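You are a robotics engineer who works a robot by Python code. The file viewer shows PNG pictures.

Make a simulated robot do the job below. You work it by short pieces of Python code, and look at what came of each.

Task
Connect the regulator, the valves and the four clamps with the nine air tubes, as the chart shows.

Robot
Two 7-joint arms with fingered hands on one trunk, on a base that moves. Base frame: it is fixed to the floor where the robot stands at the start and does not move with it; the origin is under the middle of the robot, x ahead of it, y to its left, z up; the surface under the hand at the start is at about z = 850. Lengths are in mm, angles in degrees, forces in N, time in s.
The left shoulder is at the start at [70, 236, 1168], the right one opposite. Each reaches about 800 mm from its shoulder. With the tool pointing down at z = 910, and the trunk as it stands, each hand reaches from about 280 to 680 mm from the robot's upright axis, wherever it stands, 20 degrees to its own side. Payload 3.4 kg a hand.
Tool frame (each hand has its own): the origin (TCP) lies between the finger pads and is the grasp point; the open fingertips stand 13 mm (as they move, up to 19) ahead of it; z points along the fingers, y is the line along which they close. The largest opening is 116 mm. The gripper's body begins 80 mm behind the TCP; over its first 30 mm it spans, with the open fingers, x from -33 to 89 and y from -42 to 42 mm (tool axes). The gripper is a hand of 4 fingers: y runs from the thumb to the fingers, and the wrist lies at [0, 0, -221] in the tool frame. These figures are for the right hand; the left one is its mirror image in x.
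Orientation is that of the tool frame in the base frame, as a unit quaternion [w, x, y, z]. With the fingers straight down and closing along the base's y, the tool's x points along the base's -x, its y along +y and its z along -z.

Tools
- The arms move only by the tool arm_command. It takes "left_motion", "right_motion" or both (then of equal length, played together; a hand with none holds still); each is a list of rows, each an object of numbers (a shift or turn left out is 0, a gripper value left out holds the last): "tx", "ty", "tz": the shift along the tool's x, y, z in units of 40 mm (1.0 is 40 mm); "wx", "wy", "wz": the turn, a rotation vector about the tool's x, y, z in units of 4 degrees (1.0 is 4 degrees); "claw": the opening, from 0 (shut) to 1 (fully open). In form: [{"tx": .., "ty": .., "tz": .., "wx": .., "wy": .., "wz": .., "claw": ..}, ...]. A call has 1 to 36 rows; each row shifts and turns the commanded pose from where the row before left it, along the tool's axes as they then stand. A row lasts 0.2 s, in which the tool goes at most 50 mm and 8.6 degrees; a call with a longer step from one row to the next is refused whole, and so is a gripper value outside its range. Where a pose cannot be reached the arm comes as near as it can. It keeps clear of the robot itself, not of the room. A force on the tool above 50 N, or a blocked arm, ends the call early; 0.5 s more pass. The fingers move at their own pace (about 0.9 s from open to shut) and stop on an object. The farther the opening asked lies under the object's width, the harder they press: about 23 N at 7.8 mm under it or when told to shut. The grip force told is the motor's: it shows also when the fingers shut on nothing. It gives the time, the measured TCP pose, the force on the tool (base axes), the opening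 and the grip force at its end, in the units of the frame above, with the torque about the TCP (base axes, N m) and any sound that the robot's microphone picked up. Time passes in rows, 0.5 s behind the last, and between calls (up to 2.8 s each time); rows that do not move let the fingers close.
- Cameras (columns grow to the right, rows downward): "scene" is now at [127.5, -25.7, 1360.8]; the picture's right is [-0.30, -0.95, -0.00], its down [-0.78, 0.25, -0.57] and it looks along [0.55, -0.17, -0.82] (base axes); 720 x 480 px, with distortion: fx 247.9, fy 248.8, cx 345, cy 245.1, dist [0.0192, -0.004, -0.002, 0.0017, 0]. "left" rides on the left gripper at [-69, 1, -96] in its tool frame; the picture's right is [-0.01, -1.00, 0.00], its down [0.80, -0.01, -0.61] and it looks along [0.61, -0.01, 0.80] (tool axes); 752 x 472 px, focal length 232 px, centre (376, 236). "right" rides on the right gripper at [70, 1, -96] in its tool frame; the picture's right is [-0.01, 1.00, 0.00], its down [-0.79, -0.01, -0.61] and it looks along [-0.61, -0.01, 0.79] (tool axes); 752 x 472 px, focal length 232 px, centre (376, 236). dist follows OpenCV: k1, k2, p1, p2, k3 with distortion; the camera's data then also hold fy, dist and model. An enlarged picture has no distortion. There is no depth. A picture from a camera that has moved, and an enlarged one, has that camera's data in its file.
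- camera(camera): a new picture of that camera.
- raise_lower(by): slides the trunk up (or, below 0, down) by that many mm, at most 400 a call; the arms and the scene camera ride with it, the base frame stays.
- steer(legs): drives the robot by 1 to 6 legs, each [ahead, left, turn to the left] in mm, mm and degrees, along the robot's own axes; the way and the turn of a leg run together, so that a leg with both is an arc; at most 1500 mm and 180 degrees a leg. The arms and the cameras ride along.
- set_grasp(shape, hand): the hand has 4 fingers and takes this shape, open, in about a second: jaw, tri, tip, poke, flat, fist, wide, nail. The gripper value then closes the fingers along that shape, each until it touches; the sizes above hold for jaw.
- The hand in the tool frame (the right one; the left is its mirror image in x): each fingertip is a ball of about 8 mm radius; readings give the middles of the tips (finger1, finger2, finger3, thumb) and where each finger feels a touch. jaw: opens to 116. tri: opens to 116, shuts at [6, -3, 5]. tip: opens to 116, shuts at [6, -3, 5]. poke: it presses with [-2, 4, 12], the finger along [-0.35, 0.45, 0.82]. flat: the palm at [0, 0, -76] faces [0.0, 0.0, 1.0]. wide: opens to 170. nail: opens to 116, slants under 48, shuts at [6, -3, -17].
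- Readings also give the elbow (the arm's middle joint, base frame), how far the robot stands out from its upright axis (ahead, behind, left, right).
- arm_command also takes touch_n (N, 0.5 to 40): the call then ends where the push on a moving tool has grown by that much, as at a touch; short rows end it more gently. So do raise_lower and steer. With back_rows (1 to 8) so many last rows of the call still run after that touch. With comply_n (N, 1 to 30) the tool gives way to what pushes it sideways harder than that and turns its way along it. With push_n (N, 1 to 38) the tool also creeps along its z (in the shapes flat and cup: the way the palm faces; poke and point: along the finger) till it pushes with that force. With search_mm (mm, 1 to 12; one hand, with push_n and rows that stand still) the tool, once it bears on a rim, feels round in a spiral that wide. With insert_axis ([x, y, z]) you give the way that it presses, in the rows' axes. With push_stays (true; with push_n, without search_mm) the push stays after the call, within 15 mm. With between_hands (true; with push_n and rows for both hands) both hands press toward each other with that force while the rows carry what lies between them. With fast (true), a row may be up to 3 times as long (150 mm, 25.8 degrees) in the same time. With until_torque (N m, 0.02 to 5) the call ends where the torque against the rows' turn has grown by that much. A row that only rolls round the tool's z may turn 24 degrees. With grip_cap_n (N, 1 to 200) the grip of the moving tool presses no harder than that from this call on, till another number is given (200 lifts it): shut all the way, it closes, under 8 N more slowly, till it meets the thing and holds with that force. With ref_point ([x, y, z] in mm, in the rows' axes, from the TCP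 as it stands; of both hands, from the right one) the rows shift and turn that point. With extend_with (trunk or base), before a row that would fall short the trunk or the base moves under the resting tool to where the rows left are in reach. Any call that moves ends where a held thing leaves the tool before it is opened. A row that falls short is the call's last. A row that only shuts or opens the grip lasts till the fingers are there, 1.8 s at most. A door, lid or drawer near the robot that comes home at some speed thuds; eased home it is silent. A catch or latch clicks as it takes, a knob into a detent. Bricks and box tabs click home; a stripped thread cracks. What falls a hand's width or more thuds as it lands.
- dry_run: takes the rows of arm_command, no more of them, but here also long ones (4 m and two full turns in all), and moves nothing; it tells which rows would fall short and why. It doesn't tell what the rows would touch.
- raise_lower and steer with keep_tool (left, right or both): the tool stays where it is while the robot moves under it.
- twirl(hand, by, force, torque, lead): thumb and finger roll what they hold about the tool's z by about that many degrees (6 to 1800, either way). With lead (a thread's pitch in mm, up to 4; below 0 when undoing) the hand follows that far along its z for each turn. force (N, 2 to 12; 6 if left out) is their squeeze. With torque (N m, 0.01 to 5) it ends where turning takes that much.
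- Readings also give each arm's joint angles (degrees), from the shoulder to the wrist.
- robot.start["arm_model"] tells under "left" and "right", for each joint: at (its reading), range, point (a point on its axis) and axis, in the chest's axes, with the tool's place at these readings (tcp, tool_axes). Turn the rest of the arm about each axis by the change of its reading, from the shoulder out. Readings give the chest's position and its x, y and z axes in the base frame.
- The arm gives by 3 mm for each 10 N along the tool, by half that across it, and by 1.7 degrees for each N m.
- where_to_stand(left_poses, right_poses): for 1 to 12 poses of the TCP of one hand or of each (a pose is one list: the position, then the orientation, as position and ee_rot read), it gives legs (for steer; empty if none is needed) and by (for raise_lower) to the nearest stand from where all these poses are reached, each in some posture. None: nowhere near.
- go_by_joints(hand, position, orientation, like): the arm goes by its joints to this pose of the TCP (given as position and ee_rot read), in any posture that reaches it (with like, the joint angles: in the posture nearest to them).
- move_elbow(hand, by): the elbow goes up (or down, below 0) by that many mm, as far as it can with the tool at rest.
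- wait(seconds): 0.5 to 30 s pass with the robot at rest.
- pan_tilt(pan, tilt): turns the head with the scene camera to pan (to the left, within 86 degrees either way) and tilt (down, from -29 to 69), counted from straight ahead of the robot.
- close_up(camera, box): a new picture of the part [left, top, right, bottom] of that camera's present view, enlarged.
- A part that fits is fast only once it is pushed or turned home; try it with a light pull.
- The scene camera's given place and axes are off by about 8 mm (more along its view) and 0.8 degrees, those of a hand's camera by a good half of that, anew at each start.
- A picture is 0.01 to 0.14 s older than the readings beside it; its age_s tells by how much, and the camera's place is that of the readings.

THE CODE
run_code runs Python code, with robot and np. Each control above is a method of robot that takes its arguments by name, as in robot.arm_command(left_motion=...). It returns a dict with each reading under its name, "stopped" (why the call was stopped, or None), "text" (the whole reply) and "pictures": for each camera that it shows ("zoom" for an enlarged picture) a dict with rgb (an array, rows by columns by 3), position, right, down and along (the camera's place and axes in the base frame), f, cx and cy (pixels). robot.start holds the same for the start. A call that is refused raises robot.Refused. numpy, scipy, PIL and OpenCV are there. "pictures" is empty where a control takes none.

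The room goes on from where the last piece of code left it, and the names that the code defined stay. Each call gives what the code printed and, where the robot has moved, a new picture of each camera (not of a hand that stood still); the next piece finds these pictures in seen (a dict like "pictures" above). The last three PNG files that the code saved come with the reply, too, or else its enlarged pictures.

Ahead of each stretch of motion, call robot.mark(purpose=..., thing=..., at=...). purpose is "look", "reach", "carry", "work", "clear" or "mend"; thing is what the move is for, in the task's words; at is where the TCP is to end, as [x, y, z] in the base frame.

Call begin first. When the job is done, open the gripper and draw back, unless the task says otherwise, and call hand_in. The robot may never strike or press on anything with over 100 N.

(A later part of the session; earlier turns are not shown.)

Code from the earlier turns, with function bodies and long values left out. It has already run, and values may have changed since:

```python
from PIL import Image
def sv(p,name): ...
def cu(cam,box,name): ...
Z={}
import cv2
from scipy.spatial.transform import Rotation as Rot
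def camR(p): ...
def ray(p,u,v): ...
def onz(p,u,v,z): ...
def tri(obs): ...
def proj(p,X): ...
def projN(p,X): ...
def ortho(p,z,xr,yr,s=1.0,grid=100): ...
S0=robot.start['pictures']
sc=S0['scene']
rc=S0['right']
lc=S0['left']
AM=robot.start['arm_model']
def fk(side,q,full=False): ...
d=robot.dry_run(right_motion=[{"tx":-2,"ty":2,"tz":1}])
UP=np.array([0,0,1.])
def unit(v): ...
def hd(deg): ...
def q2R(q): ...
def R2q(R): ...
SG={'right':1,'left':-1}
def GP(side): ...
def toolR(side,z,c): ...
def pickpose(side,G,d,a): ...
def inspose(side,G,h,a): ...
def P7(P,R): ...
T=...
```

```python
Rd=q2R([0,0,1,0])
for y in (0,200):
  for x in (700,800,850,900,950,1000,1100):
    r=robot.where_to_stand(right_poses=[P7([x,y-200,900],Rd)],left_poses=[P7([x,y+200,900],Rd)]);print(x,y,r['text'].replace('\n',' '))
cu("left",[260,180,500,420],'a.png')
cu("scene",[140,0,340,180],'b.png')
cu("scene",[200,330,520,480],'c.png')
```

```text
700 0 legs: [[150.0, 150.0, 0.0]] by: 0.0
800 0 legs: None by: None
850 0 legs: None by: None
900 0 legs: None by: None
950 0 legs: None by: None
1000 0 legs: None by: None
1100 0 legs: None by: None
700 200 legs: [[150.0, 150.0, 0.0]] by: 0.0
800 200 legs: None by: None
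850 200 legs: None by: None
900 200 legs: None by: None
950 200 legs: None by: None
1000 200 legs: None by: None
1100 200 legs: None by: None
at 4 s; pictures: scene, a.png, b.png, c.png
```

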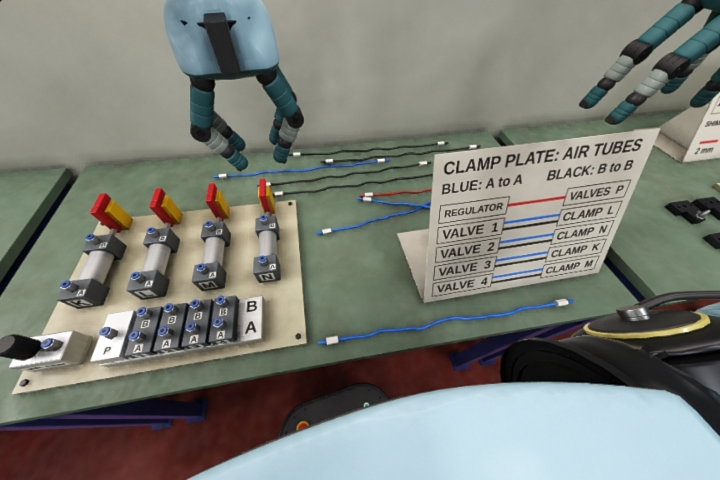

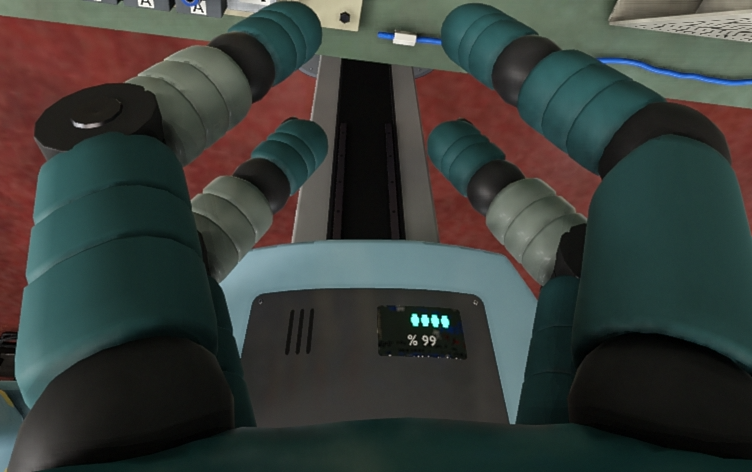

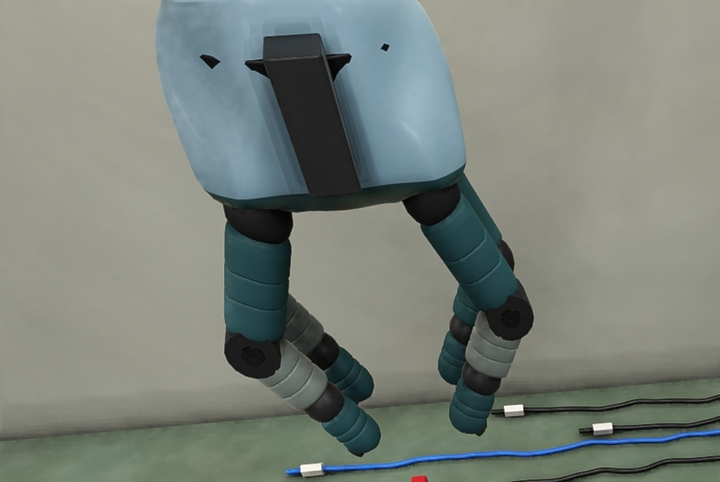

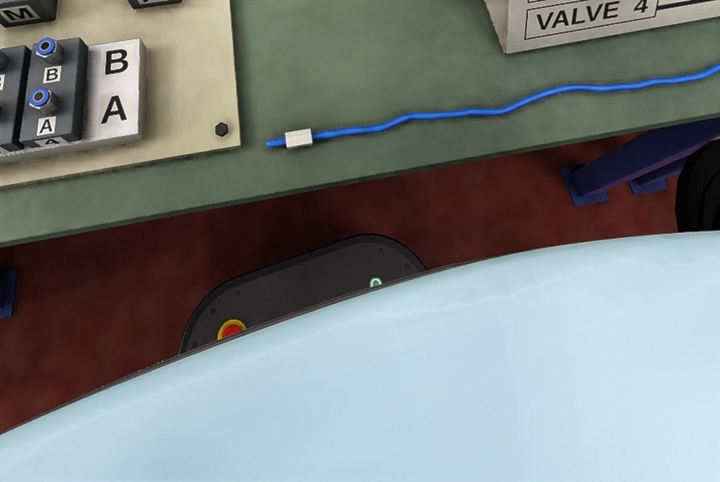

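```python
def onplane(p,u,v,n,c):
    o,d=ray(p,u,v);n=np.array(n,float);return o+d*(c-o@n)/(d@n)
zz=robot.close_up(camera="scene",box=[140,0,340,180])['pictures']['zoom']
TP=np.array([409.1,0.5,1183.6])
for nm,(u,v) in dict(tipL=(362,437),jL=(323,401),knL=(253,350),baseL=(258,215),tipR=(469,416),jR=(482,377),knR=(509,312),baseR=(433,200),palmL=(208,192),palmR=(465,168)).items():
    print(nm,onplane(zz,u,v,[1,0,0],390)-TP)
# wall by texture correlation
nW=hd(-7.5);tW=hd(82.5)
def wallimg(p,c,tr=(-500,-60),zr=(900,1060)):
    ts=np.arange(tr[1],tr[0],-2.);zs=np.arange(zr[1],zr[0],-2.)
    ZZ,TT=np.meshgrid(zs,ts,indexing='ij');X=c*nW+TT.ravel()[:,None]*tW+ZZ.ravel()[:,None]*UP
    u,v=projN(p,X);return cv2.remap(p['rgb'],u.reshape(ZZ.shape).astype('f4'),v.reshape(ZZ.shape).astype('f4'),cv2.INTER_LINEAR)
def hp(im):
    g=np.log(im.astype('f4').mean(2)+1);return cv2.GaussianBlur(g,(0,0),2)-cv2.GaussianBlur(g,(0,0),10)
for c in range(860,1100,15):
    a=hp(wallimg(sc,c,(-450,-120)));b=hp(wallimg(rc,c,(-450,-120)));print(c,round(np.corrcoef(a.ravel(),b.ravel())[0,1],2),end=' | ')
Image.fromarray(np.vstack([wallimg(sc,930,(-800,100),(800,1100)),wallimg(rc,930,(-800,100),(800,1100))])).resize((900,600)).save('a.png')
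cu("scene",[270,115,390,175],'b.png');cu("scene",[0,140,130,240],'c.png')
```

```text
tipL [-19.1   15.06  -2.35]
jL [-19.1   23.69  16.43]
knL [-19.1   38.97  40.36]
baseL [-19.1   18.87  81.74]
tipR [-19.1  -29.7   -1.87]
jR [-19.1  -38.58  14.71]
knR [-19.1  -53.87  39.15]
baseR [-19.1  -35.22  79.61]
palmL [-19.1   29.86  89.37]
palmR [-19.1  -47.51  87.41]
860 0.05 | 875 -0.04 | 890 -0.14 | 905 -0.16 | 920 -0.12 | 935 -0.04 | 950 0.02 | 965 0.08 | 980 0.13 | 995 0.16 | 1010 0.17 | 1025 0.18 | 1040 0.19 | 1055 0.2 | 1070 0.2 | 1085 0.2 |
at 4 s; pictures: a.png, b.png, c.png
```

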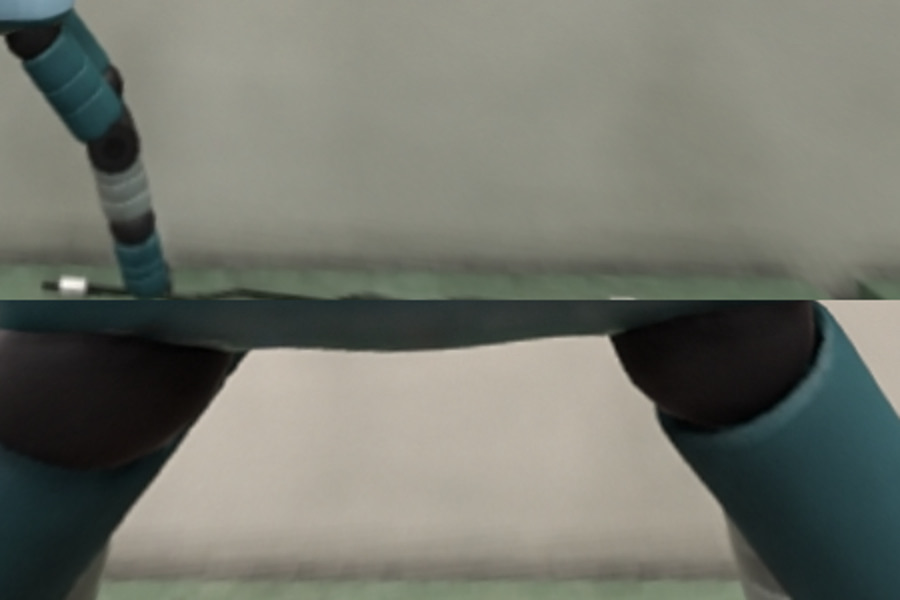

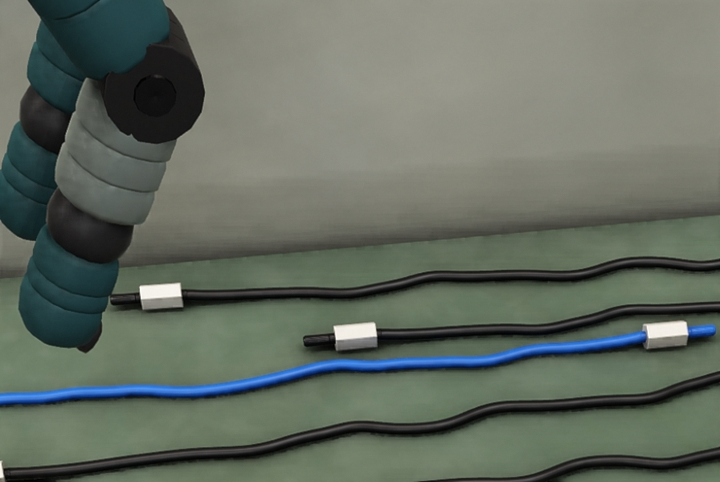

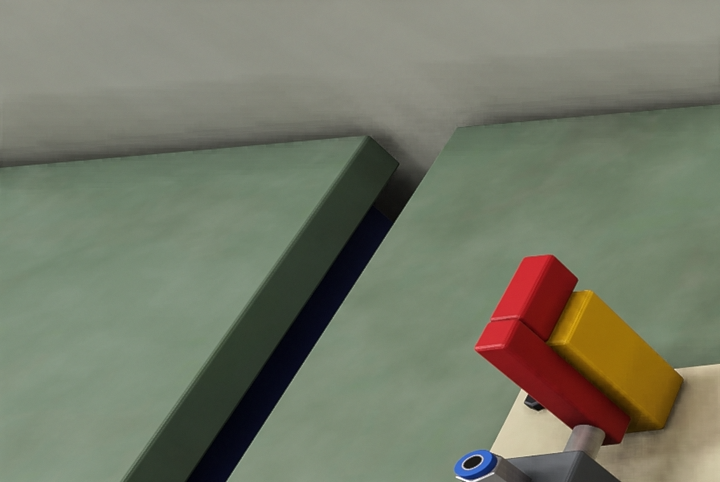

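```python
def Rz(a): a=np.radians(a);return np.array([[np.cos(a),-np.sin(a),0],[np.sin(a),np.cos(a),0],[0,0,1.]])
def rodr(a,th):
    K=np.array([[0,-a[2],a[1]],[a[2],0,-a[0]],[-a[1],a[0],0]]);return np.eye(3)+np.sin(th)*K+(1-np.cos(th))*K@K
LIM=np.array(AM['left']['range'])
Z0={s:fk(s,[0]*7,True) for s in AM}
def wrap(a): return (a+180)%360-180
def ang_about(ax,a,b):
    a=a-ax*(a@ax);b=b-ax*(b@ax);return np.arctan2(np.cross(a,b)@ax,a@b)
def sub2(a1,a2,p,q):
    # rot(a1,t1) rot(a2,t2) p = q
    c=a1@a2;al=(c*(a2@p)-a1@q)/(c*c-1);be=(c*(a1@q)-a2@p)/(c*c-1);n=np.cross(a1,a2)
    g2=(p@p-al*al-be*be-2*al*be*c)/(n@n)
    if g2<0: return []
    out=[]
    for g in (np.sqrt(g2),-np.sqrt(g2)):
        zc=al*a1+be*a2+g*n;out.append((ang_about(a1,zc,q),ang_about(a2,p,zc)))
    return out
def dec3(ax,R):
    out=[]
    for t1,t2 in sub2(ax[0],ax[1],ax[2],R@ax[2]):
        Rr=(rodr(ax[0],t1)@rodr(ax[1],t2)).T@R;v=np.cross(ax[2],ax[1]);out.append(np.degrees([t1,t2,ang_about(ax[2],v,Rr@v)]))
    return out
Q4={}
for s in AM:
    P0,R0,pt,ax=Z0[s];qs=np.arange(0,146.);Ws=np.array([pt[3]+rodr(ax[3],np.radians(q))@(pt[5]-pt[3]) for q in qs]);Q4[s]=(qs,np.linalg.norm(Ws-pt[1],axis=1))
def chestT(st): return np.array([st[0],st[1],st[3]]),Rz(st[2])
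def ik_all(side,P,R,st,sw=np.arange(-180,180,10)):
    """returns list of (swivel,q,elbow,wrist,shoulder) in base frame; swivel 0 = elbow down, +90 = outward"""
    c,Rc=chestT(st);p=Rc.T@(P-c);Rt=Rc.T@R;P0,R0,pt,ax=Z0[side]
    Rw=Rt@R0.T;W=p+Rw@(pt[5]-P0);S=pt[1];L=np.linalg.norm(W-S);qs,Ls=Q4[side];i0=Ls.argmax()
    if L>Ls[i0] or L<Ls[-1]: return []
    q4=np.interp(-L,-Ls[i0:],qs[i0:]);R4=rodr(ax[3],np.radians(q4));W0=pt[3]+R4@(pt[5]-pt[3])-S;E0=pt[3]-S
    u0=unit(W0);e0=unit(np.cross(ax[3],u0));
    if e0@(np.array([-1,0,0.]))<0: e0=-e0
    F0=np.array([u0,e0,np.cross(u0,e0)]).T;u=unit(W-S);dn=unit(-UP+u*u[2]);ou=np.cross(u,dn)*(1 if side=='left' else -1)
    out=[]
    for a in sw:
        e=np.cos(np.radians(a))*dn+np.sin(np.radians(a))*ou;Rs=np.array([u,e,np.cross(u,e)]).T@F0.T
        for q1 in dec3(ax[:3],Rs):
            if np.any(q1<LIM[:3,0]) or np.any(q1>LIM[:3,1]): continue
            for q2 in dec3(ax[4:],(Rs@R4).T@Rw):
                if np.any(q2<LIM[4:,0]) or np.any(q2>LIM[4:,1]): continue
                out.append((a,np.r_[q1,q4,q2],c+Rc@(S+Rs@E0),c+Rc@W,c+Rc@S))
    return out
st0=(3.4,-2,0,1168.3)
for s in ('left','right'):
    for o in ik_all(s,np.array(robot.start[s+'_position']),q2R(robot.start[s+'_ee_rot'])@rodr([0,1,0],0.0),st0): print(s,o[0],o[1].round(),o[2].round())
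# obstacle cloud
def quad(a,b,c,d,n=14):
    a,b,c,d=map(np.array,(a,b,c,d));s=np.linspace(0,1,n)[:,None,None];t=np.linspace(0,1,2*n)[None,:,None]
    return ((1-s)*((1-t)*a+t*b)+s*((1-t)*c+t*d)).reshape(-1,3)
CH=np.vstack([quad([272,-246,854],[222,-655,854],[417,-267,1115],[367,-673,1115]),quad([272,-246,860],[222,-655,860],[458,-269,860],[405,-675,860],6),quad([265,-320,860],[440,-340,860],[375,-335,1050],[375,-335,1050],6)])
def segd(a,b,C):
    v=b-a;t=np.clip((C-a)@v/(v@v),0,1);return np.linalg.norm(C-a-t[:,None]*v,axis=1).min()
def clr(o,P):
    _,q,E,W,S=o;return min(segd(S,E,CH)-60,segd(E,W,CH)-50,segd(W,W+(P-W)*0.62,CH)-48,E[2]-854-60)
def rng(side,P,R,st,m=10):
    sol=ik_all(side,P,R,st);return sorted({int(o[0]) for o in sol if clr(o,P)>m}),sorted({int(o[0]) for o in sol if clr(o,P)<=m})
for st in [(100,-50,50,1168),(100,-50,40,1230),(60,-50,30,1250)]:
    print(st)
    for k,(p,h) in T.items(): print('  ',k,rng('right',*pickpose('right',[*p,861],hd(h),62),st))
```

```text
left -180 [ 165.  -10. -147.   81.   -0.   82.  -55.] [ 162.  173. 1420.]
left 90 [ 112.   11.  -73.   81.  109. -113.  167.] [ 322.  261. 1278.]
left 90 [112.  11. -73.  81. -71. 113. -13.] [ 322.  261. 1278.]
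left 100 [ 118.   12.  -82.   81.  116. -107.  164.] [ 309.  267. 1302.]
left 100 [118.  12. -82.  81. -64. 107. -16.] [ 309.  267. 1302.]
left 110 [ 125.   13.  -91.   81.  124. -102.  161.] [ 294.  269. 1326.]
left 110 [125.  13. -91.  81. -56. 102. -19.] [ 294.  269. 1326.]
left 120 [ 132.   12. -100.   81.  131.  -97.  157.] [ 276.  266. 1349.]
left 120 [ 132.   12. -100.   81.  -49.   97.  -23.] [ 276.  266. 1349.]
left 130 [ 139.   11. -109.   81.  138.  -93.  153.] [ 257.  260. 1369.]
left 130 [ 139.   11. -109.   81.  -42.   93.  -27.] [ 257.  260. 1369.]
left 140 [ 145.    8. -117.   81.  146.  -89.  148.] [ 237.  249. 1387.]
left 140 [ 145.    8. -117.   81.  -34.   89.  -32.] [ 237.  249. 1387.]
left 150 [ 151.    4. -125.   81.  154.  -86.  143.] [ 217.  234. 1401.]
left 150 [ 151.    4. -125.   81.  -26.   86.  -37.] [ 217.  234. 1401.]
left 160 [ 156.    0. -133.   81.  163.  -84.  137.] [ 198.  216. 1411.]
left 160 [ 156.    0. -133.   81.  -17.   84.  -43.] [ 198.  216. 1411.]
left 170 [ 161.   -5. -140.   81.   -9.   82.  -49.] [ 179.  196. 1418.]
right -160 [167.  -9. 124.  94.  16.  86.  34.] [ 147. -217. 1432.]
right -150 [ 160.  -13.  117.   94. -157.  -88. -152.] [ 174. -201. 1421.]
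right -150 [160. -13. 117.  94.  23.  88.  28.] [ 174. -201. 1421.]
right -140 [ 153.  -16.  108.   94. -150.  -91. -159.] [ 201. -188. 1406.]
right -140 [153. -16. 108.  94.  30.  91.  21.] [ 201. -188. 1406.]
right -130 [ 145.  -18.  100.   94. -143.  -95. -164.] [ 228. -180. 1388.]
right -130 [145. -18. 100.  94.  37.  95.  16.] [ 228. -180. 1388.]
right -120 [ 137.  -18.   91.   94. -136. -100. -170.] [ 253. -177. 1366.]
right -120 [137. -18.  91.  94.  44. 100.  10.] [ 253. -177. 1366.]
right -110 [129. -18.  82.  94.  50. 105.   5.] [ 276. -180. 1343.]
right -100 [121. -16.  73.  94.  55. 110.   1.] [ 297. -186. 1317.]
right 100 [  21.  122.    2.   94.  124. -110.  -85.] [  45. -466. 1317.]
right 100 [ 21. 122.   2.  94. -56. 111.  95.] [  45. -466. 1317.]
right 110 [  21.  130.   -4.   94.  130. -105.  -89.] [  36. -447. 1343.]
right 110 [ 21. 130.  -4.  94. -50. 105.  91.] [  36. -447. 1343.]
right 120 [  19.  138.  -10.   94.  136. -100.  -94.] [  32. -424. 1366.]
right 120 [ 19. 138. -10.  94. -44. 100.  86.] [  32. -424. 1366.]
right 130 [  17.  145.  -15.   94.  143.  -95. -100.] [  32. -398. 1388.]
right 130 [ 17. 145. -15.  94. -37.  95.  80.] [  32. -398. 1388.]
(100, -50, 50, 1168)
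   b1 ([], [])
   b2 ([-180, -170, -160, -150, -140, -130, -120, 150, 160, 170], [20, 30, 40, 50, 60, 70, 120, 130, 140])
   b3 ([-180, -170, -160, -150, -140, -130, -120, 170], [10, 20, 30, 40, 50, 60, 70, 140, 150, 160])
   red ([-180, -170, -160, -150, -140, -130, -120, 150, 160, 170], [30, 40, 50, 60, 70, 80, 110, 120, 130, 140])
   k1 ([-180, -170, -160, -150, -140, -130, -120, -110, 130, 140, 150, 160, 170], [-20, -10, 0, 10, 20, 30, 40, 50, 60, 70, 80, 90, 100, 110, 120])
   k2 ([-180, -170, -160, -150, -140, -130, -120, -110, -100, -90, -40, -30, 130, 140, 150, 160, 170], [-20, -10, 0, 10, 20, 30, 40, 50, 60, 70, 80, 90, 100, 110, 120])
   b4 ([-140, -130, -120, -110, -100, -90, -80, -70, -60, -50, -40, -30, -20, -10, 0, 10, 20, 30, 40, 50, 60, 70, 80, 90, 100, 110, 120, 130], [])
   k3 ([-180, -170, -160, -150, -140, -130, -120, -110, -10, 0, 160, 170], [10, 20, 30, 40, 50, 60, 70, 80, 90, 100, 110, 120, 130, 140, 150])
   k4 ([-140, -130, -120, -110, -100, -90, -80, -70, -60, -50, -40, -30, -20, -10, 0, 10, 20], [30, 40, 50, 60, 70, 80, 90, 100, 110, 120, 130])
(100, -50, 40, 1230)
   b1 ([], [-100, -90, -80, -70, -60])
   b2 ([-180, -170, -130, -120, -110, 140, 150, 160, 170], [10, 20, 30, 40, 50, 60, 70, 80, 90, 120, 130])
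   b3 ([-180, -170, -160, -150, -140, -130, -120, -110, 160, 170], [0, 10, 20, 30, 40, 50, 60, 70, 80, 110, 120, 130, 140, 150])
   red ([-180, -170, -160, -150, -140, -130, -120, -110, 140, 150, 160, 170], [20, 30, 40, 50, 60, 70, 80, 90, 100, 110, 120, 130])
   k1 ([-140, -130, -120, -110, -100, -90, -80, -70, -60, -50, -40, -30, -20, -10, 0, 110, 120], [10, 20, 30, 40, 50, 60, 70, 80, 90, 100])
   k2 ([-140, -130, -120, -110, -100, -90, -80, -70, -60, -50, -40, -30, -20, -10, 0, 110, 120, 130], [10, 20, 30, 40, 50, 60, 70, 80, 90, 100])
   b4 ([-140, -130, -120, -110, -100, -90, -80, -70, -60, -50, -40, -30, -20, -10, 0, 10, 20, 30, 40, 50, 60, 70, 80, 90, 100, 110, 120, 130, 140], [])
   k3 ([-130, -120, -110, -100, -90, -80, -70, -60, -50, -40, 120, 130, 140, 150], [-30, -20, -10, 0, 10, 20, 30, 40, 50, 60, 70, 80, 90, 100, 110])
   k4 ([], [])
(60, -50, 30, 1250)
   b1 ([-150, -140], [-130, -120, -110])
   b2 ([-130, -120, -110], [-10, 0, 10, 20, 30, 40, 50, 60, 70, 80, 90, 100, 110, 120])
   b3 ([-180, -130, -120, -110, -100, 160, 170], [-30, -20, -10, 0, 10, 20, 30, 40, 50, 60, 70, 80, 90, 100, 130, 140, 150])
   red ([-130, -120, -110], [0, 10, 20, 30, 40, 50, 60, 70, 80, 90, 100, 110, 120, 130])
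   k1 ([-130, -120, -110, -100, -90, -80, -70, -60, -50, -40, -30, -20, -10, 110, 120, 130, 140], [0, 10, 20, 30, 40, 50, 60, 70, 80, 90, 100])
   k2 ([-140, -130, -120, -110, -100, -90, -80, -70, -60, -50, -40, -30, -20, -10, 120, 130, 140], [0, 10, 20, 30, 40, 50, 60, 70, 80, 90, 100, 110])
   b4 ([], [])
   k3 ([], [])
   k4 ([], [])
at 4 s; pictures: none, as the robot has not moved
```

```python
def Dpick(G,head):  # right hand top-down, non-camera pair on sleeve, camera over the tail
    d=hd(head);R=toolR('right',-UP,-d);return np.array(G,float)-R@GP('right'),R
def Dins(G,h,pitch=0):
    s,c=np.sin(np.radians(pitch)),np.cos(np.radians(pitch));R=toolR('right',c*hd(h)-s*UP,c*UP+s*hd(h));return np.array(G,float)-R@GP('right'),R
GL=np.array([-19.,0,5])  # left hand: camera-side pair
def Hins(G,h,a=55):
    s,c=np.sin(np.radians(a)),np.cos(np.radians(a));R=toolR('left',-s*UP+c*hd(h),-c*UP-s*hd(h));return np.array(G,float)-R@GL,R
def show(side,pose,st,sws=(0,30,60,90,120)):
    for o in ik_all(side,*pose,st,np.array(sws)): print('   ',o[0],o[1].round(),'E',o[2].round(),'clr',round(clr(o,pose[0])))
st=(110,190,0,1168)
print('pick');show('right',Dpick([693,-2,862],82),st)
st=(-30,170,0,1230)
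print('lift');show('right',Dins([400,0,1250],20),st)
print('1B');show('right',Dins([385,270,950],20),st)
print('4A');show('right',Dins([327,145,950],15),st)
for nm,G in dict(LB=[574,274,950],NB=[542,39,950],KB=[589,391,950]).items():
    print(nm);show('left',Hins(G,-55),st)
Z['k1']=cu("scene",[262,172,322,212],'a.png')
```

```text
pick
    0 [  47.   -2.   -2.   64.   -0. -111. -169.] E [ 398.  -34. 1004.] clr 90
    30 [  51.   14.  -27.   64.   31. -107. -154.] E [ 403.  -98. 1021.] clr 106
    30 [  51.   14.  -27.   64. -149.  107.   26.] E [ 403.  -98. 1021.] clr 106
    60 [  63.   26.  -56.   64.   59.  -97. -143.] E [ 413. -145. 1068.] clr 60
    60 [  63.   26.  -56.   64. -121.   97.   37.] E [ 413. -145. 1068.] clr 60
    90 [  81.   31.  -90.   64.   85.  -82. -139.] E [ 423. -162. 1131.] clr 47
    90 [ 81.  31. -90.  64. -95.  82.  41.] E [ 423. -162. 1131.] clr 47
    120 [  99.   26. -124.   64.  112.  -67. -141.] E [ 433. -144. 1195.] clr 87
    120 [  99.   26. -124.   64.  -68.   68.   39.] E [ 433. -144. 1195.] clr 87
lift
1B
    0 [ -4.   8. -62. 107. -82. -43. 168.] E [ 31. -77. 956.] clr 42
    0 [ -4.   8. -62. 107.  98.  43. -12.] E [ 31. -77. 956.] clr 42
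    30 [ 20.  15. -84. 107. 113.  65.  -4.] E [ 134. -110.  977.] clr 63
    60 [  46.   13. -107.  107.  -50.  -84. -171.] E [ 228. -100. 1035.] clr 121
    60 [  46.   13. -107.  107.  130.   84.    9.] E [ 228. -100. 1035.] clr 121
    90 [  68.    2. -126.  107.  -30.  -99. -154.] E [ 286.  -50. 1115.] clr 181
    90 [  68.    2. -126.  107.  150.   99.   26.] E [ 286.  -50. 1115.] clr 181
    120 [  87.  -16. -141.  107.   -6. -106. -132.] E [ 294.   27. 1194.] clr 268
4A
    0 [-17.  32. -60. 127.  91.  50.  -1.] E [ -21. -189.  992.] clr 78
    30 [ 16.  39. -91. 127. 105.  75.   3.] E [ 101. -216. 1010.] clr 96
    60 [  49.   31. -122.  127.  -60.  -99. -168.] E [ 214. -185. 1058.] clr 106
    60 [  49.   31. -122.  127.  120.   99.   12.] E [ 214. -185. 1058.] clr 106
LB
    0 [  38.   -3.   -4.   80.   26.  -93. -133.] E [ 227.  392. 1031.] clr 117
    0 [  38.   -3.   -4.   80. -154.   93.   47.] E [ 227.  392. 1031.] clr 117
    30 [  43.   16.  -27.   80.   49.  -82. -119.] E [ 238.  472. 1053.] clr 139
    30 [  43.   16.  -27.   80. -131.   82.   61.] E [ 238.  472. 1053.] clr 139
    60 [  57.   32.  -55.   80.   71.  -66. -109.] E [ 253.  531. 1111.] clr 197
    60 [  57.   32.  -55.   80. -109.   66.   71.] E [ 253.  531. 1111.] clr 197
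    90 [  81.   37.  -91.   80.   93.  -48. -106.] E [ 269.  551. 1191.] clr 277
    90 [ 81.  37. -91.  80. -87.  48.  74.] E [ 269.  551. 1191.] clr 277
    120 [ 104.   31. -127.   80.  124.  -31. -115.] E [ 281.  528. 1271.] clr 357
    120 [ 104.   31. -127.   80.  -56.   31.   65.] E [ 281.  528. 1271.] clr 357
NB
    30 [ 53. -10. -45.  62.  36. -72. -98.] E [ 262.  340. 1085.] clr 171
    30 [  53.  -10.  -45.   62. -144.   72.   82.] E [ 262.  340. 1085.] clr 171
    60 [ 66.  -1. -70.  62.  58. -61. -87.] E [ 292.  375. 1130.] clr 216
    60 [  66.   -1.  -70.   62. -122.   61.   93.] E [ 292.  375. 1130.] clr 216
    90 [ 82.   1. -95.  62.  80. -47. -81.] E [ 309.  383. 1191.] clr 277
    90 [  82.    1.  -95.   62. -100.   47.   99.] E [ 309.  383. 1191.] clr 277
    120 [  97.   -4. -120.   62.  108.  -33.  -83.] E [ 308.  364. 1252.] clr 310
    120 [  97.   -4. -120.   62.  -72.   33.   97.] E [ 308.  364. 1252.] clr 310
KB
    0 [  41.    6.    7.   73.   31.  -97. -145.] E [ 239.  440. 1046.] clr 132
    0 [  41.    6.    7.   73. -149.   97.   35.] E [ 239.  440. 1046.] clr 132
    30 [  43.   24.  -18.   73.   56.  -85. -133.] E [ 231.  513. 1065.] clr 151
    30 [  43.   24.  -18.   73. -124.   85.   47.] E [ 231.  513. 1065.] clr 151
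    60 [  55.   40.  -48.   73.   80.  -69. -127.] E [ 231.  568. 1118.] clr 204
    60 [  55.   40.  -48.   73. -100.   69.   53.] E [ 231.  568. 1118.] clr 204
    90 [  79.   47.  -88.   73.  105.  -53. -128.] E [ 241.  589. 1191.] clr 277
    90 [ 79.  47. -88.  73. -75.  53.  52.] E [ 241.  589. 1191.] clr 277
    120 [ 103.   41. -129.   73.  139.  -38. -140.] E [ 256.  572. 1264.] clr 350
    120 [ 103.   41. -129.   73.  -41.   38.   40.] E [ 256.  572. 1264.] clr 350
at 4 s; pictures: a.png
```

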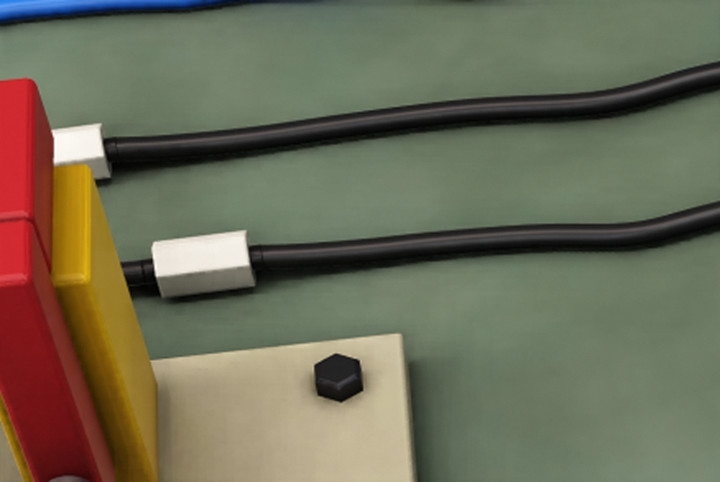

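```python
from scipy.spatial.transform import Slerp
ST={'r':robot.wait.__self__.start if False else None}
def upd(r):
    ST['r']=r;return r
upd(robot.dry_run(left_motion=[{"tz":0}])) if False else None
def cur(side,r=None):
    r=r or ST['r'];return np.array(r[side+'_position'],float),q2R(r[side+'_ee_rot'])
ST['r']={'left_position':[409.1,0.5,1183.6],'left_ee_rot':[-0.001,0,1,0.001],'right_position':[324.1,-464.5,1217.0],'right_ee_rot':[-0.001,0,1,0],'robot x, y, heading':[2.7,0.3,0],'chest position':[3.4,-2,1168.3]}
def rows_from(poses,claws=None):
    rows=[]
    for i in range(1,len(poses)):
        (P0,R0),(P1,R1)=poses[i-1],poses[i];t=R0.T@(P1-P0)/40;w=np.degrees(Rot.from_matrix(R0.T@R1).as_rotvec())/4
        row=dict(tx=float(t[0]),ty=float(t[1]),tz=float(t[2]),wx=float(w[0]),wy=float(w[1]),wz=float(w[2]))
        if claws is not None and claws[i-1] is not None: row['claw']=float(claws[i-1])
        rows.append(row)
    return rows
def Dpick(G,head,side='left'):
    d=hd(head);R=toolR(side,-UP,-d);return np.array(G,float)-R@GP(side),R
def Dins(G,h,side='left',pitch=0):
    s,c=np.sin(np.radians(pitch)),np.cos(np.radians(pitch));R=toolR(side,c*hd(h)-s*UP,c*UP+s*hd(h));return np.array(G,float)-R@GP(side),R
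def Hins(G,h,a=55,side='right'):
    s,c=np.sin(np.radians(a)),np.cos(np.radians(a));R=toolR(side,-s*UP+c*hd(h),-c*UP-s*hd(h));return np.array(G,float)-R@np.array([19.*SG[side],0,5]),R
def stand_now():
    r=ST['r'];return (r['chest position'][0],r['chest position'][1],r['robot x, y, heading'][2],r['chest position'][2])
def asif(pose,st):
    c,Rc=chestT(st);c0,Rc0=chestT(stand_now());M=Rc0@Rc.T;return c0+M@(pose[0]-c),M@pose[1]
def dry(side,poses):
    d=robot.dry_run(**{side+'_motion':rows_from([cur(side)]+poses)});return d['text']
sF=(110,-20,-25,1200);sI=(-40,150,0,1250)
path=[asif(Dpick([693,-2,950],82),sF),asif(Dpick([693,-2,862],82),sF),asif(Dpick([680,-20,950],82),sF),asif(Dins([600,-50,1200],-50),sF),asif(Dins([400,200,1200],-25),sI),asif(Dins([385,270,950],-20),sI)]
print(dry('left',path))
print('pick');show('left',Dpick([693,-2,862],82),sF)
print('lift');show('left',Dins([600,-50,1200],-50),sF)
print('mid');show('left',Dins([400,200,1200],-25),sI)
for G in ([385,270,950],[367,139,950],[327,145,950]): print(G);show('left',Dins(G,-20),sI)
for nm,G in dict(LB=[574,274,950],NB=[542,39,950],KB=[589,391,950]).items():
    print(nm);show('right',Hins(G,50),sI,(30,60,90))
```

```text
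left hand would fall short: row 4, 5, 6 (row 4: joint 4 at its end (1 is at the shoulder); short by 60.0 mm and 22.0 degrees; another posture of the arm reaches the last pose; with extend_with the robot looks for a place from which the rows are in reach)
left fingertips at the last pose, as now bent (base frame): [[438.0, 138.0, 906.0], [438.0, 137.0, 868.0], [422.0, 95.0, 868.0], [421.0, 96.0, 906.0]]
pick
    30 [  36.   21.  -22.   82.   31. -110.   36.] E [ 468.  171. 1007.] clr 93
    30 [  36.   21.  -22.   82. -149.  110. -144.] E [ 468.  171. 1007.] clr 93
    60 [ 50.  37. -51.  82.  58. -97.  49.] E [ 506.  221. 1067.] clr 153
    60 [  50.   37.  -51.   82. -122.   97. -131.] E [ 506.  221. 1067.] clr 153
    90 [ 76.  44. -90.  82.  81. -79.  56.] E [ 534.  234. 1149.] clr 235
    90 [  76.   44.  -90.   82.  -99.   79. -124.] E [ 534.  234. 1149.] clr 235
    120 [ 102.   37. -129.   82.  105.  -61.   55.] E [ 542.  205. 1230.] clr 304
    120 [ 102.   37. -129.   82.  -75.   61. -125.] E [ 542.  205. 1230.] clr 304
lift
mid
[385, 270, 950]
    0 [-38.  10. -12. 125. 134.  -6. -44.] E [-117.  428. 1020.] clr 106
    0 [-38.  10. -12. 125. -46.   6. 136.] E [-117.  428. 1020.] clr 106
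    30 [ -28.   36.  -28.  125.  -95.  -22. -160.] E [ -57.  537. 1035.] clr 121
    30 [-28.  36. -28. 125.  85.  22.  20.] E [ -57.  537. 1035.] clr 121
    60 [  -0.   56.  -60.  125.  -80.  -47. -158.] E [  41.  601. 1077.] clr 163
    60 [ -0.  56. -60. 125. 100.  47.  22.] E [  41.  601. 1077.] clr 163
    90 [  51.   57. -116.  125.  -68.  -72. -150.] E [ 152.  603. 1134.] clr 220
    90 [  51.   57. -116.  125.  112.   72.   30.] E [ 152.  603. 1134.] clr 220
[367, 139, 950]
    0 [-16.  20. -51. 117.  92.  34.  -2.] E [-26. 461. 991.] clr 77
    30 [ 11.  32. -77. 117. 106.  58.   3.] E [  80.  510. 1009.] clr 95
    60 [  42.   31. -108.  117.  -60.  -80. -167.] E [ 188.  506. 1060.] clr 146
    60 [  42.   31. -108.  117.  120.   80.   13.] E [ 188.  506. 1060.] clr 146
    90 [  67.   18. -132.  117.  -42.  -99. -152.] E [ 267.  450. 1129.] clr 215
    90 [  67.   18. -132.  117.  138.   99.   28.] E [ 267.  450. 1129.] clr 215
[327, 145, 950]
    0 [-16.  27. -59. 120.  89.  42.   1.] E [ -26.  491. 1001.] clr 87
    30 [ 15.  35. -88. 120. 104.  67.   4.] E [  90.  522. 1018.] clr 104
    60 [  46.   29. -118.  120.  -60.  -90. -166.] E [ 199.  499. 1066.] clr 152
    60 [  46.   29. -118.  120.  120.   90.   14.] E [ 199.  499. 1066.] clr 152
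    90 [  69.   12. -139.  120.  -41. -109. -150.] E [ 272.  427. 1131.] clr 217
    90 [  69.   12. -139.  120.  139.  109.   30.] E [ 272.  427. 1131.] clr 217
LB
    30 [  58.  -14.  -43.   45.   36.  -63. -101.] E [ 260.    0. 1130.] clr 216
    30 [  58.  -14.  -43.   45. -144.   63.   79.] E [ 260.    0. 1130.] clr 216
    60 [ 68.  -7. -69.  45.  60. -55. -92.] E [ 280.  -24. 1160.] clr 219
    60 [  68.   -7.  -69.   45. -120.   55.   88.] E [ 280.  -24. 1160.] clr 219
    90 [ 80.  -6. -95.  45.  85. -45. -88.] E [ 292.  -29. 1201.] clr 222
    90 [ 80.  -6. -95.  45. -95.  45.  92.] E [ 292.  -29. 1201.] clr 222
NB
    30 [  35.   19.  -26.   88.   46.  -80. -113.] E [ 201. -160. 1051.] clr 117
    30 [  35.   19.  -26.   88. -134.   80.   67.] E [ 201. -160. 1051.] clr 117
    60 [  51.   36.  -54.   88.   65.  -64. -101.] E [ 222. -225. 1115.] clr 92
    60 [  51.   36.  -54.   88. -115.   64.   79.] E [ 222. -225. 1115.] clr 92
    90 [ 78.  42. -91.  88.  84. -45. -94.] E [ 244. -247. 1203.] clr 95
    90 [ 78.  42. -91.  88. -96.  45.  86.] E [ 244. -247. 1203.] clr 95
KB
at 4 s; pictures: scene
```

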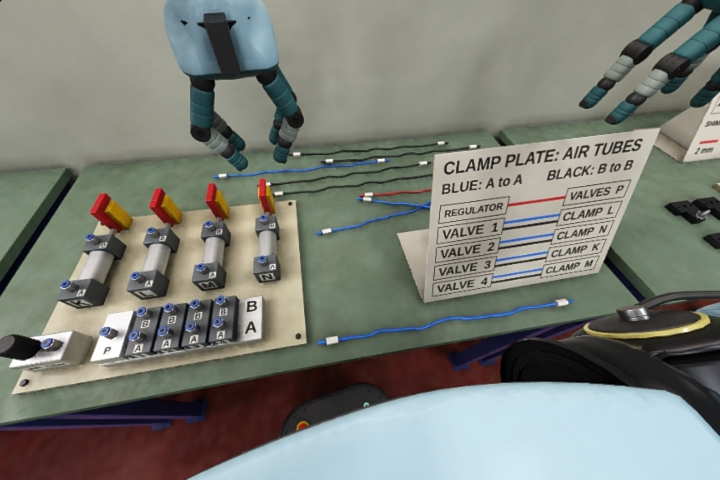

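```python
def Dpick(G,head,side='right'):
    d=hd(head);R=toolR(side,-UP,-d);return np.array(G,float)-R@GP(side),R
def Dins(G,h,side='right',pitch=0):
    s,c=np.sin(np.radians(pitch)),np.cos(np.radians(pitch));R=toolR(side,c*hd(h)-s*UP,c*UP+s*hd(h));return np.array(G,float)-R@GP(side),R
for zc in (1200,1280,1360):
    sF=(110,190,0,zc);sI=(-50,150,0,zc)
    path=[asif(Dpick([693,-2,950],82),sF),asif(Dpick([693,-2,862],82),sF),asif(Dpick([680,-20,1000],82),sF),asif(Dins([660,-80,1300],-10),sF),asif(Dins([480,150,1150],10),sI),asif(Dins([385,270,950],15),sI),asif(Dins([327,145,950],10),sI)]
    print(zc,dry('right',path))
    print('pick');show('right',Dpick([693,-2,862],82),sF,(0,30,60))
    print('lift');show('right',Dins([660,-80,1300],-10),sF,(0,30,60,90))
    print('1B');show('right',Dins([385,270,950],15),sI,(0,30,60))
    print('4A');show('right',Dins([327,145,950],10),sI,(0,30,60))
```

```text
1200 right hand would fall short: row 1, 2, 3, 5, 6, 7 (row 1: joint 1, 2 at its end (1 is at the shoulder); short by 39.0 mm and 7.0 degrees; another posture of the arm reaches the last pose; with extend_with the robot looks for a place from which the rows are in reach)
right fingertips at the last pose, as now bent (base frame): [[391.0, -71.0, 956.0], [391.0, -71.0, 918.0], [368.0, 59.0, 918.0], [368.0, 59.0, 956.0]]
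pick
    0 [  45.   -2.   -2.   61.   -0. -107. -169.] E [ 392.  -34. 1028.] clr 114
    30 [  49.   13.  -28.   61.   30. -103. -155.] E [ 398.  -95. 1044.] clr 107
    30 [  49.   13.  -28.   61. -150.  103.   25.] E [ 398.  -95. 1044.] clr 107
    60 [  61.   25.  -57.   61.   58.  -93. -144.] E [ 410. -140. 1088.] clr 66
    60 [  61.   25.  -57.   61. -122.   93.   36.] E [ 410. -140. 1088.] clr 66
lift
    0 [ 43.  -1.  -1. 133. -11. -85.  91.] E [ 384.  -41. 1019.] clr 105
    30 [ 45.  28. -11. 133.   2. -87. 117.] E [ 372. -167. 1049.] clr 35
    60 [ 58.  55. -29. 133.  15. -83. 143.] E [ 335. -260. 1133.] clr 21
    90 [113.  71. -89. 133.  25. -74. 168.] E [ 283. -294. 1247.] clr 125
    90 [ 113.   71.  -89.  133. -155.   74.  -12.] E [ 283. -294. 1247.] clr 125
1B
    0 [ -0.  -0. -63. 103. -78. -50. 162.] E [ 31. -58. 927.] clr 13
    0 [ -0.  -0. -63. 103. 102.  50. -18.] E [ 31. -58. 927.] clr 13
    30 [ 23.   7. -82. 103. -63. -71. 171.] E [130. -91. 950.] clr 36
    30 [ 23.   7. -82. 103. 117.  71.  -9.] E [130. -91. 950.] clr 36
    60 [  48.    6. -103.  103.  135.   89.    4.] E [ 218.  -86. 1012.] clr 98
4A
    0 [-12.  24. -63. 127. -83. -56. 168.] E [ -22. -171.  943.] clr 29
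    0 [-12.  24. -63. 127.  97.  56. -13.] E [ -22. -171.  943.] clr 29
    30 [ 19.  31. -89. 127. 111.  81.  -6.] E [  99. -199.  964.] clr 50
    60 [  50.   25. -115.  127.  127.  103.    6.] E [ 207. -176. 1024.] clr 100
1280 right hand would fall short: row 1, 2, 3, 4, 5, 6, 7 (row 1: joint 1, 2 at its end (1 is at the shoulder); short by 73.0 mm and 11.0 degrees; another posture of the arm reaches the last pose; with extend_with the robot looks for a place from which the rows are in reach)
right fingertips at the last pose, as now bent (base frame): [[392.0, -71.0, 876.0], [392.0, -71.0, 838.0], [369.0, 59.0, 838.0], [369.0, 59.0, 876.0]]
pick
    0 [  43.   -2.   -2.   49.   -0.  -93. -169.] E [ 386.  -35. 1102.] clr 171
    30 [  47.   11.  -29.   49.   28.  -90. -158.] E [ 393.  -82. 1113.] clr 125
    30 [  47.   11.  -29.   49. -152.   90.   22.] E [ 393.  -82. 1113.] clr 125
    60 [  56.   20.  -59.   49.   55.  -82. -149.] E [ 406. -116. 1146.] clr 95
    60 [  56.   20.  -59.   49. -125.   82.   31.] E [ 406. -116. 1146.] clr 95
lift
    0 [ 23.  -0.  -1. 138. -11. -72.  94.] E [ 312.  -42. 1041.] clr 127
    30 [ 26.  28.  -9. 138.  -5. -76. 121.] E [ 309. -171. 1075.] clr 57
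    60 [ 37.  56. -25. 138.   2. -76. 149.] E [ 297. -265. 1168.] clr 71
1B
    0 [ -0.  -0. -63.  88.  88.  48.   2.] E [  30.  -59. 1007.] clr 93
    30 [ 21.   6. -85.  88. 109.  68.   6.] E [ 118.  -84. 1025.] clr 111
    60 [  42.    3. -108.   88.  -50.  -85. -164.] E [ 197.  -74. 1072.] clr 158
    60 [  42.    3. -108.   88.  130.   85.   16.] E [ 197.  -74. 1072.] clr 158
4A
    0 [-11.  23. -63. 111.  87.  56.   5.] E [ -20. -168. 1021.] clr 107
    30 [  17.   29.  -91.  111.  -75.  -79. -172.] E [  90. -191. 1038.] clr 124
    30 [ 17.  29. -91. 111. 105.  79.   8.] E [  90. -191. 1038.] clr 124
    60 [  44.   22. -119.  111.  -56. -100. -162.] E [ 191. -163. 1083.] clr 144
    60 [  44.   22. -119.  111.  124.  100.   18.] E [ 191. -163. 1083.] clr 144
1360 right hand would fall short: row 1, 2, 3, 4, 5, 6, 7 (row 1: joint 1, 2 at its end (1 is at the shoulder); short by 119.0 mm and 17.0 degrees; another posture of the arm reaches the last pose; with extend_with the robot looks for a place from which the rows are in reach)
right fingertips at the last pose, as now bent (base frame): [[392.0, -71.0, 796.0], [392.0, -71.0, 758.0], [369.0, 59.0, 758.0], [369.0, 59.0, 796.0]]
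pick
lift
    0 [  6.  -0.  -1. 138. -13. -54.  98.] E [ 234.  -44. 1092.] clr 178
    30 [  8.  29.  -9. 138. -16. -61. 128.] E [ 241. -172. 1125.] clr 122
    60 [ 20.  56. -25. 138. -14. -68. 157.] E [ 258. -266. 1218.] clr 129
1B
    0 [   2.   -4.  -63.   67. -105.  -51. -156.] E [  41.  -38. 1090.] clr 176
    0 [  2.  -4. -63.  67.  75.  51.  24.] E [  41.  -38. 1090.] clr 176
    30 [  19.    0.  -87.   67.  -79.  -66. -157.] E [ 107.  -56. 1102.] clr 188
    30 [ 19.   0. -87.  67. 101.  66.  23.] E [ 107.  -56. 1102.] clr 188
    60 [  36.   -3. -111.   67.  -55.  -81. -151.] E [ 168.  -45. 1134.] clr 220
    60 [  36.   -3. -111.   67.  125.   81.   29.] E [ 168.  -45. 1134.] clr 220
4A
    0 [  -9.   19.  -64.   92. -103.  -58. -157.] E [ -11. -147. 1094.] clr 180
    0 [ -9.  19. -64.  92.  77.  58.  23.] E [ -11. -147. 1094.] clr 180
    30 [  15.   23.  -93.   92.  -80.  -78. -158.] E [  83. -166. 1106.] clr 192
    30 [ 15.  23. -93.  92. 100.  78.  22.] E [  83. -166. 1106.] clr 192
    60 [  37.   17. -121.   92.  -58.  -97. -151.] E [ 170. -139. 1138.] clr 197
    60 [  37.   17. -121.   92.  122.   97.   29.] E [ 170. -139. 1138.] clr 197
at 4 s; pictures: scene
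```

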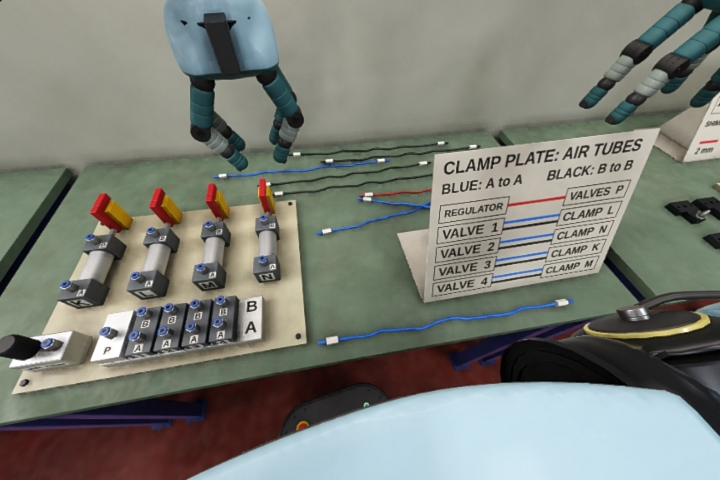

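```python
p=Z['k1']
for nm,(u,v,z) in dict(yel_bot=(156,385,861),yel_top=(88,167,942),sl_front=(157,269,860),sl_rear=(251,260,860),plate=(401,335,861),k2rear=(106,151,860)).items(): print(nm,onz(p,u,v,z))
print(tri([(p,88,167),(Z['r3'],222,401)]))
def Dpick(G,head,side='left'):
    d=hd(head);R=toolR(side,-UP,-d);return np.array(G,float)-R@GP(side),R
def Dins(G,h,side='left',pitch=0):
    s,c=np.sin(np.radians(pitch)),np.cos(np.radians(pitch));R=toolR(side,c*hd(h)-s*UP,c*UP+s*hd(h));return np.array(G,float)-R@GP(side),R
for sF in [(75,-100,-30,1230),(90,-60,-25,1230)]:
    print(sF);show('left',Dpick([693,-2,862],82),sF,(30,60,90));show('left',Dpick([693,-10,1020],82),sF,(30,60,90))
sI=(-20,130,10,1250)
print('1B');show('left',Dins([385,270,950],-10),sI,(0,30,60))
print('4A');show('left',Dins([327,145,950],-10),sI,(0,30,60))
print('hang');show('left',Dins([430,200,1450],-35),sI,(0,30,60))
for nm,G in dict(hang=[520,130,1200],LB=[574,274,950],NB=[542,39,950],KB=[589,391,950]).items():
    print(nm);show('right',Hins(G,50),sI,(30,60))
print(robot.where_to_stand(left_poses=[P7(*Dpick([693,-2,862],82))])['text'],robot.where_to_stand(left_poses=[P7(*Dpick([860,-88,862],80))])['text'])
```

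```text
yel_bot [651.9   13.02 861.  ]
yel_top [633.23  11.   942.  ]
sl_front [691.29   7.24 860.  ]
sl_rear [687.55 -14.73 860.  ]
plate [650.76 -44.19 861.  ]
k2rear [736.76  13.15 860.  ]
(array([641.19,  11.46, 933.01]), [1.87, 1.87])
(75, -100, -30, 1230)
    30 [  25.   29.   -5.   83.   30. -107.   23.] E [ 428.  122. 1025.] clr 111
    30 [  25.   29.   -5.   83. -150.  107. -157.] E [ 428.  122. 1025.] clr 111
    60 [ 34.  49. -32.  83.  56. -94.  37.] E [ 460.  179. 1084.] clr 170
    60 [  34.   49.  -32.   83. -124.   94. -143.] E [ 460.  179. 1084.] clr 170
    90 [ 64.  61. -79.  83.  79. -77.  45.] E [ 489.  195. 1165.] clr 251
    90 [  64.   61.  -79.   83. -101.   77. -135.] E [ 489.  195. 1165.] clr 251
    60 [  54.   54.  -37.   90.   68. -111.   44.] E [ 491.  179. 1146.] clr 232
    60 [  54.   54.  -37.   90. -112.  111. -136.] E [ 491.  179. 1146.] clr 232
    90 [ 93.  65. -92.  90.  91. -92.  47.] E [ 494.  204. 1238.] clr 315
    90 [  93.   65.  -92.   90.  -89.   92. -133.] E [ 494.  204. 1238.] clr 315
(90, -60, -25, 1230)
    30 [  34.   23.  -18.   78.   30. -105.   29.] E [ 442.  147. 1032.] clr 118
    30 [  34.   23.  -18.   78. -150.  105. -151.] E [ 442.  147. 1032.] clr 118
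    60 [ 46.  40. -47.  78.  56. -93.  42.] E [ 477.  197. 1088.] clr 174
    60 [  46.   40.  -47.   78. -124.   93. -138.] E [ 477.  197. 1088.] clr 174
    90 [ 71.  47. -87.  78.  80. -76.  49.] E [ 506.  210. 1164.] clr 250
    90 [  71.   47.  -87.   78. -100.   76. -131.] E [ 506.  210. 1164.] clr 250
    60 [  64.   43.  -48.   85.   67. -110.   48.] E [ 506.  195. 1151.] clr 237
    60 [  64.   43.  -48.   85. -113.  110. -132.] E [ 506.  195. 1151.] clr 237
    90 [ 92.  50. -90.  85.  91. -92.  51.] E [ 511.  218. 1238.] clr 315
    90 [  92.   50.  -90.   85.  -89.   92. -129.] E [ 511.  218. 1238.] clr 315
1B
    0 [ -30.   18.  -28.  123.  -99.  -13. -171.] E [-116.  428. 1009.] clr 95
    0 [-30.  18. -28. 123.  81.  13.   9.] E [-116.  428. 1009.] clr 95
    30 [ -11.   40.  -50.  123.  -82.  -38. -171.] E [ -45.  527. 1025.] clr 111
    30 [-11.  40. -50. 123.  98.  38.   9.] E [ -45.  527. 1025.] clr 111
    30 [ 169.  140.  130.  123.  -82.  -38. -171.] E [ -45.  527. 1025.] clr 111
    30 [169. 140. 130. 123.  98.  38.   9.] E [ -45.  527. 1025.] clr 111
    60 [  26.   50.  -89.  123.  -70.  -62. -163.] E [  58.  577. 1070.] clr 156
    60 [ 26.  50. -89. 123. 110.  62.  17.] E [  58.  577. 1070.] clr 156
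4A
    0 [ -8.  24. -71. 116.  91.  53.  -2.] E [-35. 455. 990.] clr 76
    30 [ 21.  26. -98. 116. 107.  77.   2.] E [  78.  486. 1008.] clr 94
    60 [  48.   17. -122.  116.  -55.  -98. -167.] E [ 182.  465. 1059.] clr 145
    60 [  48.   17. -122.  116.  125.   98.   13.] E [ 182.  465. 1059.] clr 145
hang
    0 [ 64. -19.  -9. 123.  24. -98.  94.] E [ 262.  327. 1165.] clr 251
    0 [  64.  -19.   -9.  123. -156.   98.  -86.] E [ 262.  327. 1165.] clr 251
    30 [ 71.   7. -21. 123.  41. -84. 115.] E [ 263.  448. 1188.] clr 274
    30 [  71.    7.  -21.  123. -139.   84.  -65.] E [ 263.  448. 1188.] clr 274
    60 [ 85.  31. -38. 123.  54. -66. 132.] E [ 223.  544. 1253.] clr 339
    60 [  85.   31.  -38.  123. -126.   66.  -48.] E [ 223.  544. 1253.] clr 339
hang
    30 [  62.   15.  -24.  102.   51. -112.  -83.] E [ 343. -104. 1150.] clr 121
    30 [  62.   15.  -24.  102. -129.  112.   97.] E [ 343. -104. 1150.] clr 121
    60 [ 78.  35. -48. 102.  74. -93. -72.] E [ 343. -184. 1220.] clr 93
    60 [  78.   35.  -48.  102. -106.   93.  108.] E [ 343. -184. 1220.] clr 93
LB
    30 [ 48.  -0. -41.  69.  31. -72. -90.] E [ 298.  -33. 1083.] clr 169
    30 [  48.   -0.  -41.   69. -149.   72.   90.] E [ 298.  -33. 1083.] clr 169
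    60 [ 62.  10. -67.  69.  51. -61. -77.] E [ 335.  -69. 1134.] clr 152
    60 [  62.   10.  -67.   69. -129.   61.  103.] E [ 335.  -69. 1134.] clr 152
NB
    30 [  21.   26.  -14.  105.   44.  -84. -107.] E [ 221. -181. 1028.] clr 89
    30 [  21.   26.  -14.  105. -136.   84.   73.] E [ 221. -181. 1028.] clr 89
    60 [ 35.  48. -39. 105.  60. -66. -92.] E [ 249. -255. 1103.] clr 64
    60 [  35.   48.  -39.  105. -120.   66.   88.] E [ 249. -255. 1103.] clr 64
KB
legs: [[75.0, -75.0, 0.0], [0.0, 0.0, -30.0]]
by: 0.0 legs: [[75.0, -150.0, 0.0], [0.0, 0.0, -60.0]]
by: -100.0
at 4 s; pictures: scene
```

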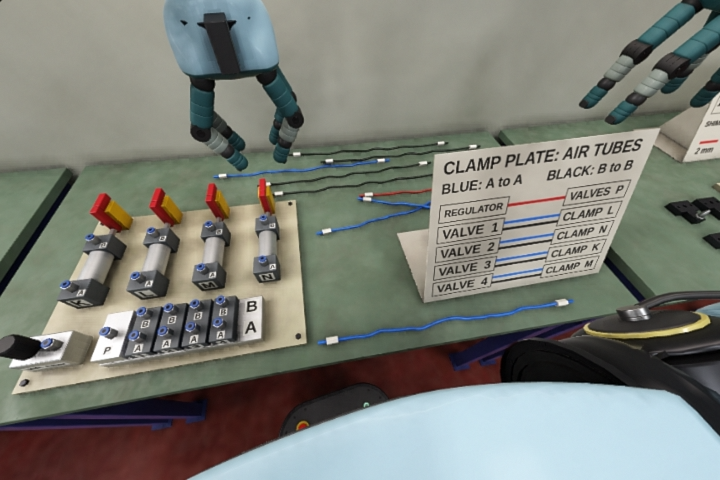

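```python
def leg_to(x,y,psi):
    x0,y0,p0=ST['r']['robot x, y, heading'];d=Rz(-p0)[:2,:2]@np.array([x-x0,y-y0]);th=np.radians(wrap(psi-p0))
    if abs(th)>1e-3:
        V=np.array([[np.sin(th),-(1-np.cos(th))],[1-np.cos(th),np.sin(th)]])/th;d=np.linalg.solve(V,d)
    return [float(d[0]),float(d[1]),float(np.degrees(th))]
def brief(r,sides=('left','right')):
    print('t',r.get('time'),'stopped:',r['stopped'],'| base',r['robot x, y, heading'],'chest z',r['chest position'][2])
    for s in sides: print(' ',s,r[s+'_position'],'F',r[s+'_ft_force'],'w',r[s+'_grip_width'],'gf',r[s+'_grip_force'],'q',np.round(r[s+'_joint angles']),'E',np.round(r[s+'_elbow']))
    known=('time','left_','right_','trunk travel','robot x','stands out','chest','head pan')
    for l in r['text'].split('\n'):
        if not l.startswith(known) or 'touch' in l: print('  >',l)
robot.mark(purpose="reach",thing="first black air tube",at=[686,-27,867])
r=upd(robot.raise_lower(by=60))
r=upd(robot.steer(legs=[leg_to(75,-75,-30)]));brief(r)
r=upd(robot.pan_tilt(pan=15,tilt=52));brief(r)
```

```text
t 7.2 stopped: None | base [73.6, -76.4, -30.4] chest z 1228.6
  left [425.5, -282.1, 1243.2] F [-0.4, -0.9, -0.2] w 29.7 gf 0.0 q [110.  11. -70.  82. -73. 115. -12.] E [ 487.  -16. 1328.]
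  right [116.7, -641.1, 1277.9] F [0.1, 0.0, 0.1] w 115.9 gf 0.1 q [  20.  117.    8.   95.  120. -115.  -81.] E [-123. -515. 1353.]
t 8.6 stopped: None | base [73.6, -76.4, -30.4] chest z 1227.7
  left [425.9, -286.2, 1244.3] F [0.0, 0.5, 0.2] w 29.7 gf 0.0 q [110.  11. -70.  81. -73. 115. -12.] E [ 487.  -16. 1328.]
  right [116.3, -641.6, 1276.1] F [0.8, -0.1, 0.1] w 115.9 gf 0.1 q [  20.  116.    8.   94.  120. -115.  -81.] E [-125. -518. 1357.]
at 9 s; pictures: scene, right, left
```

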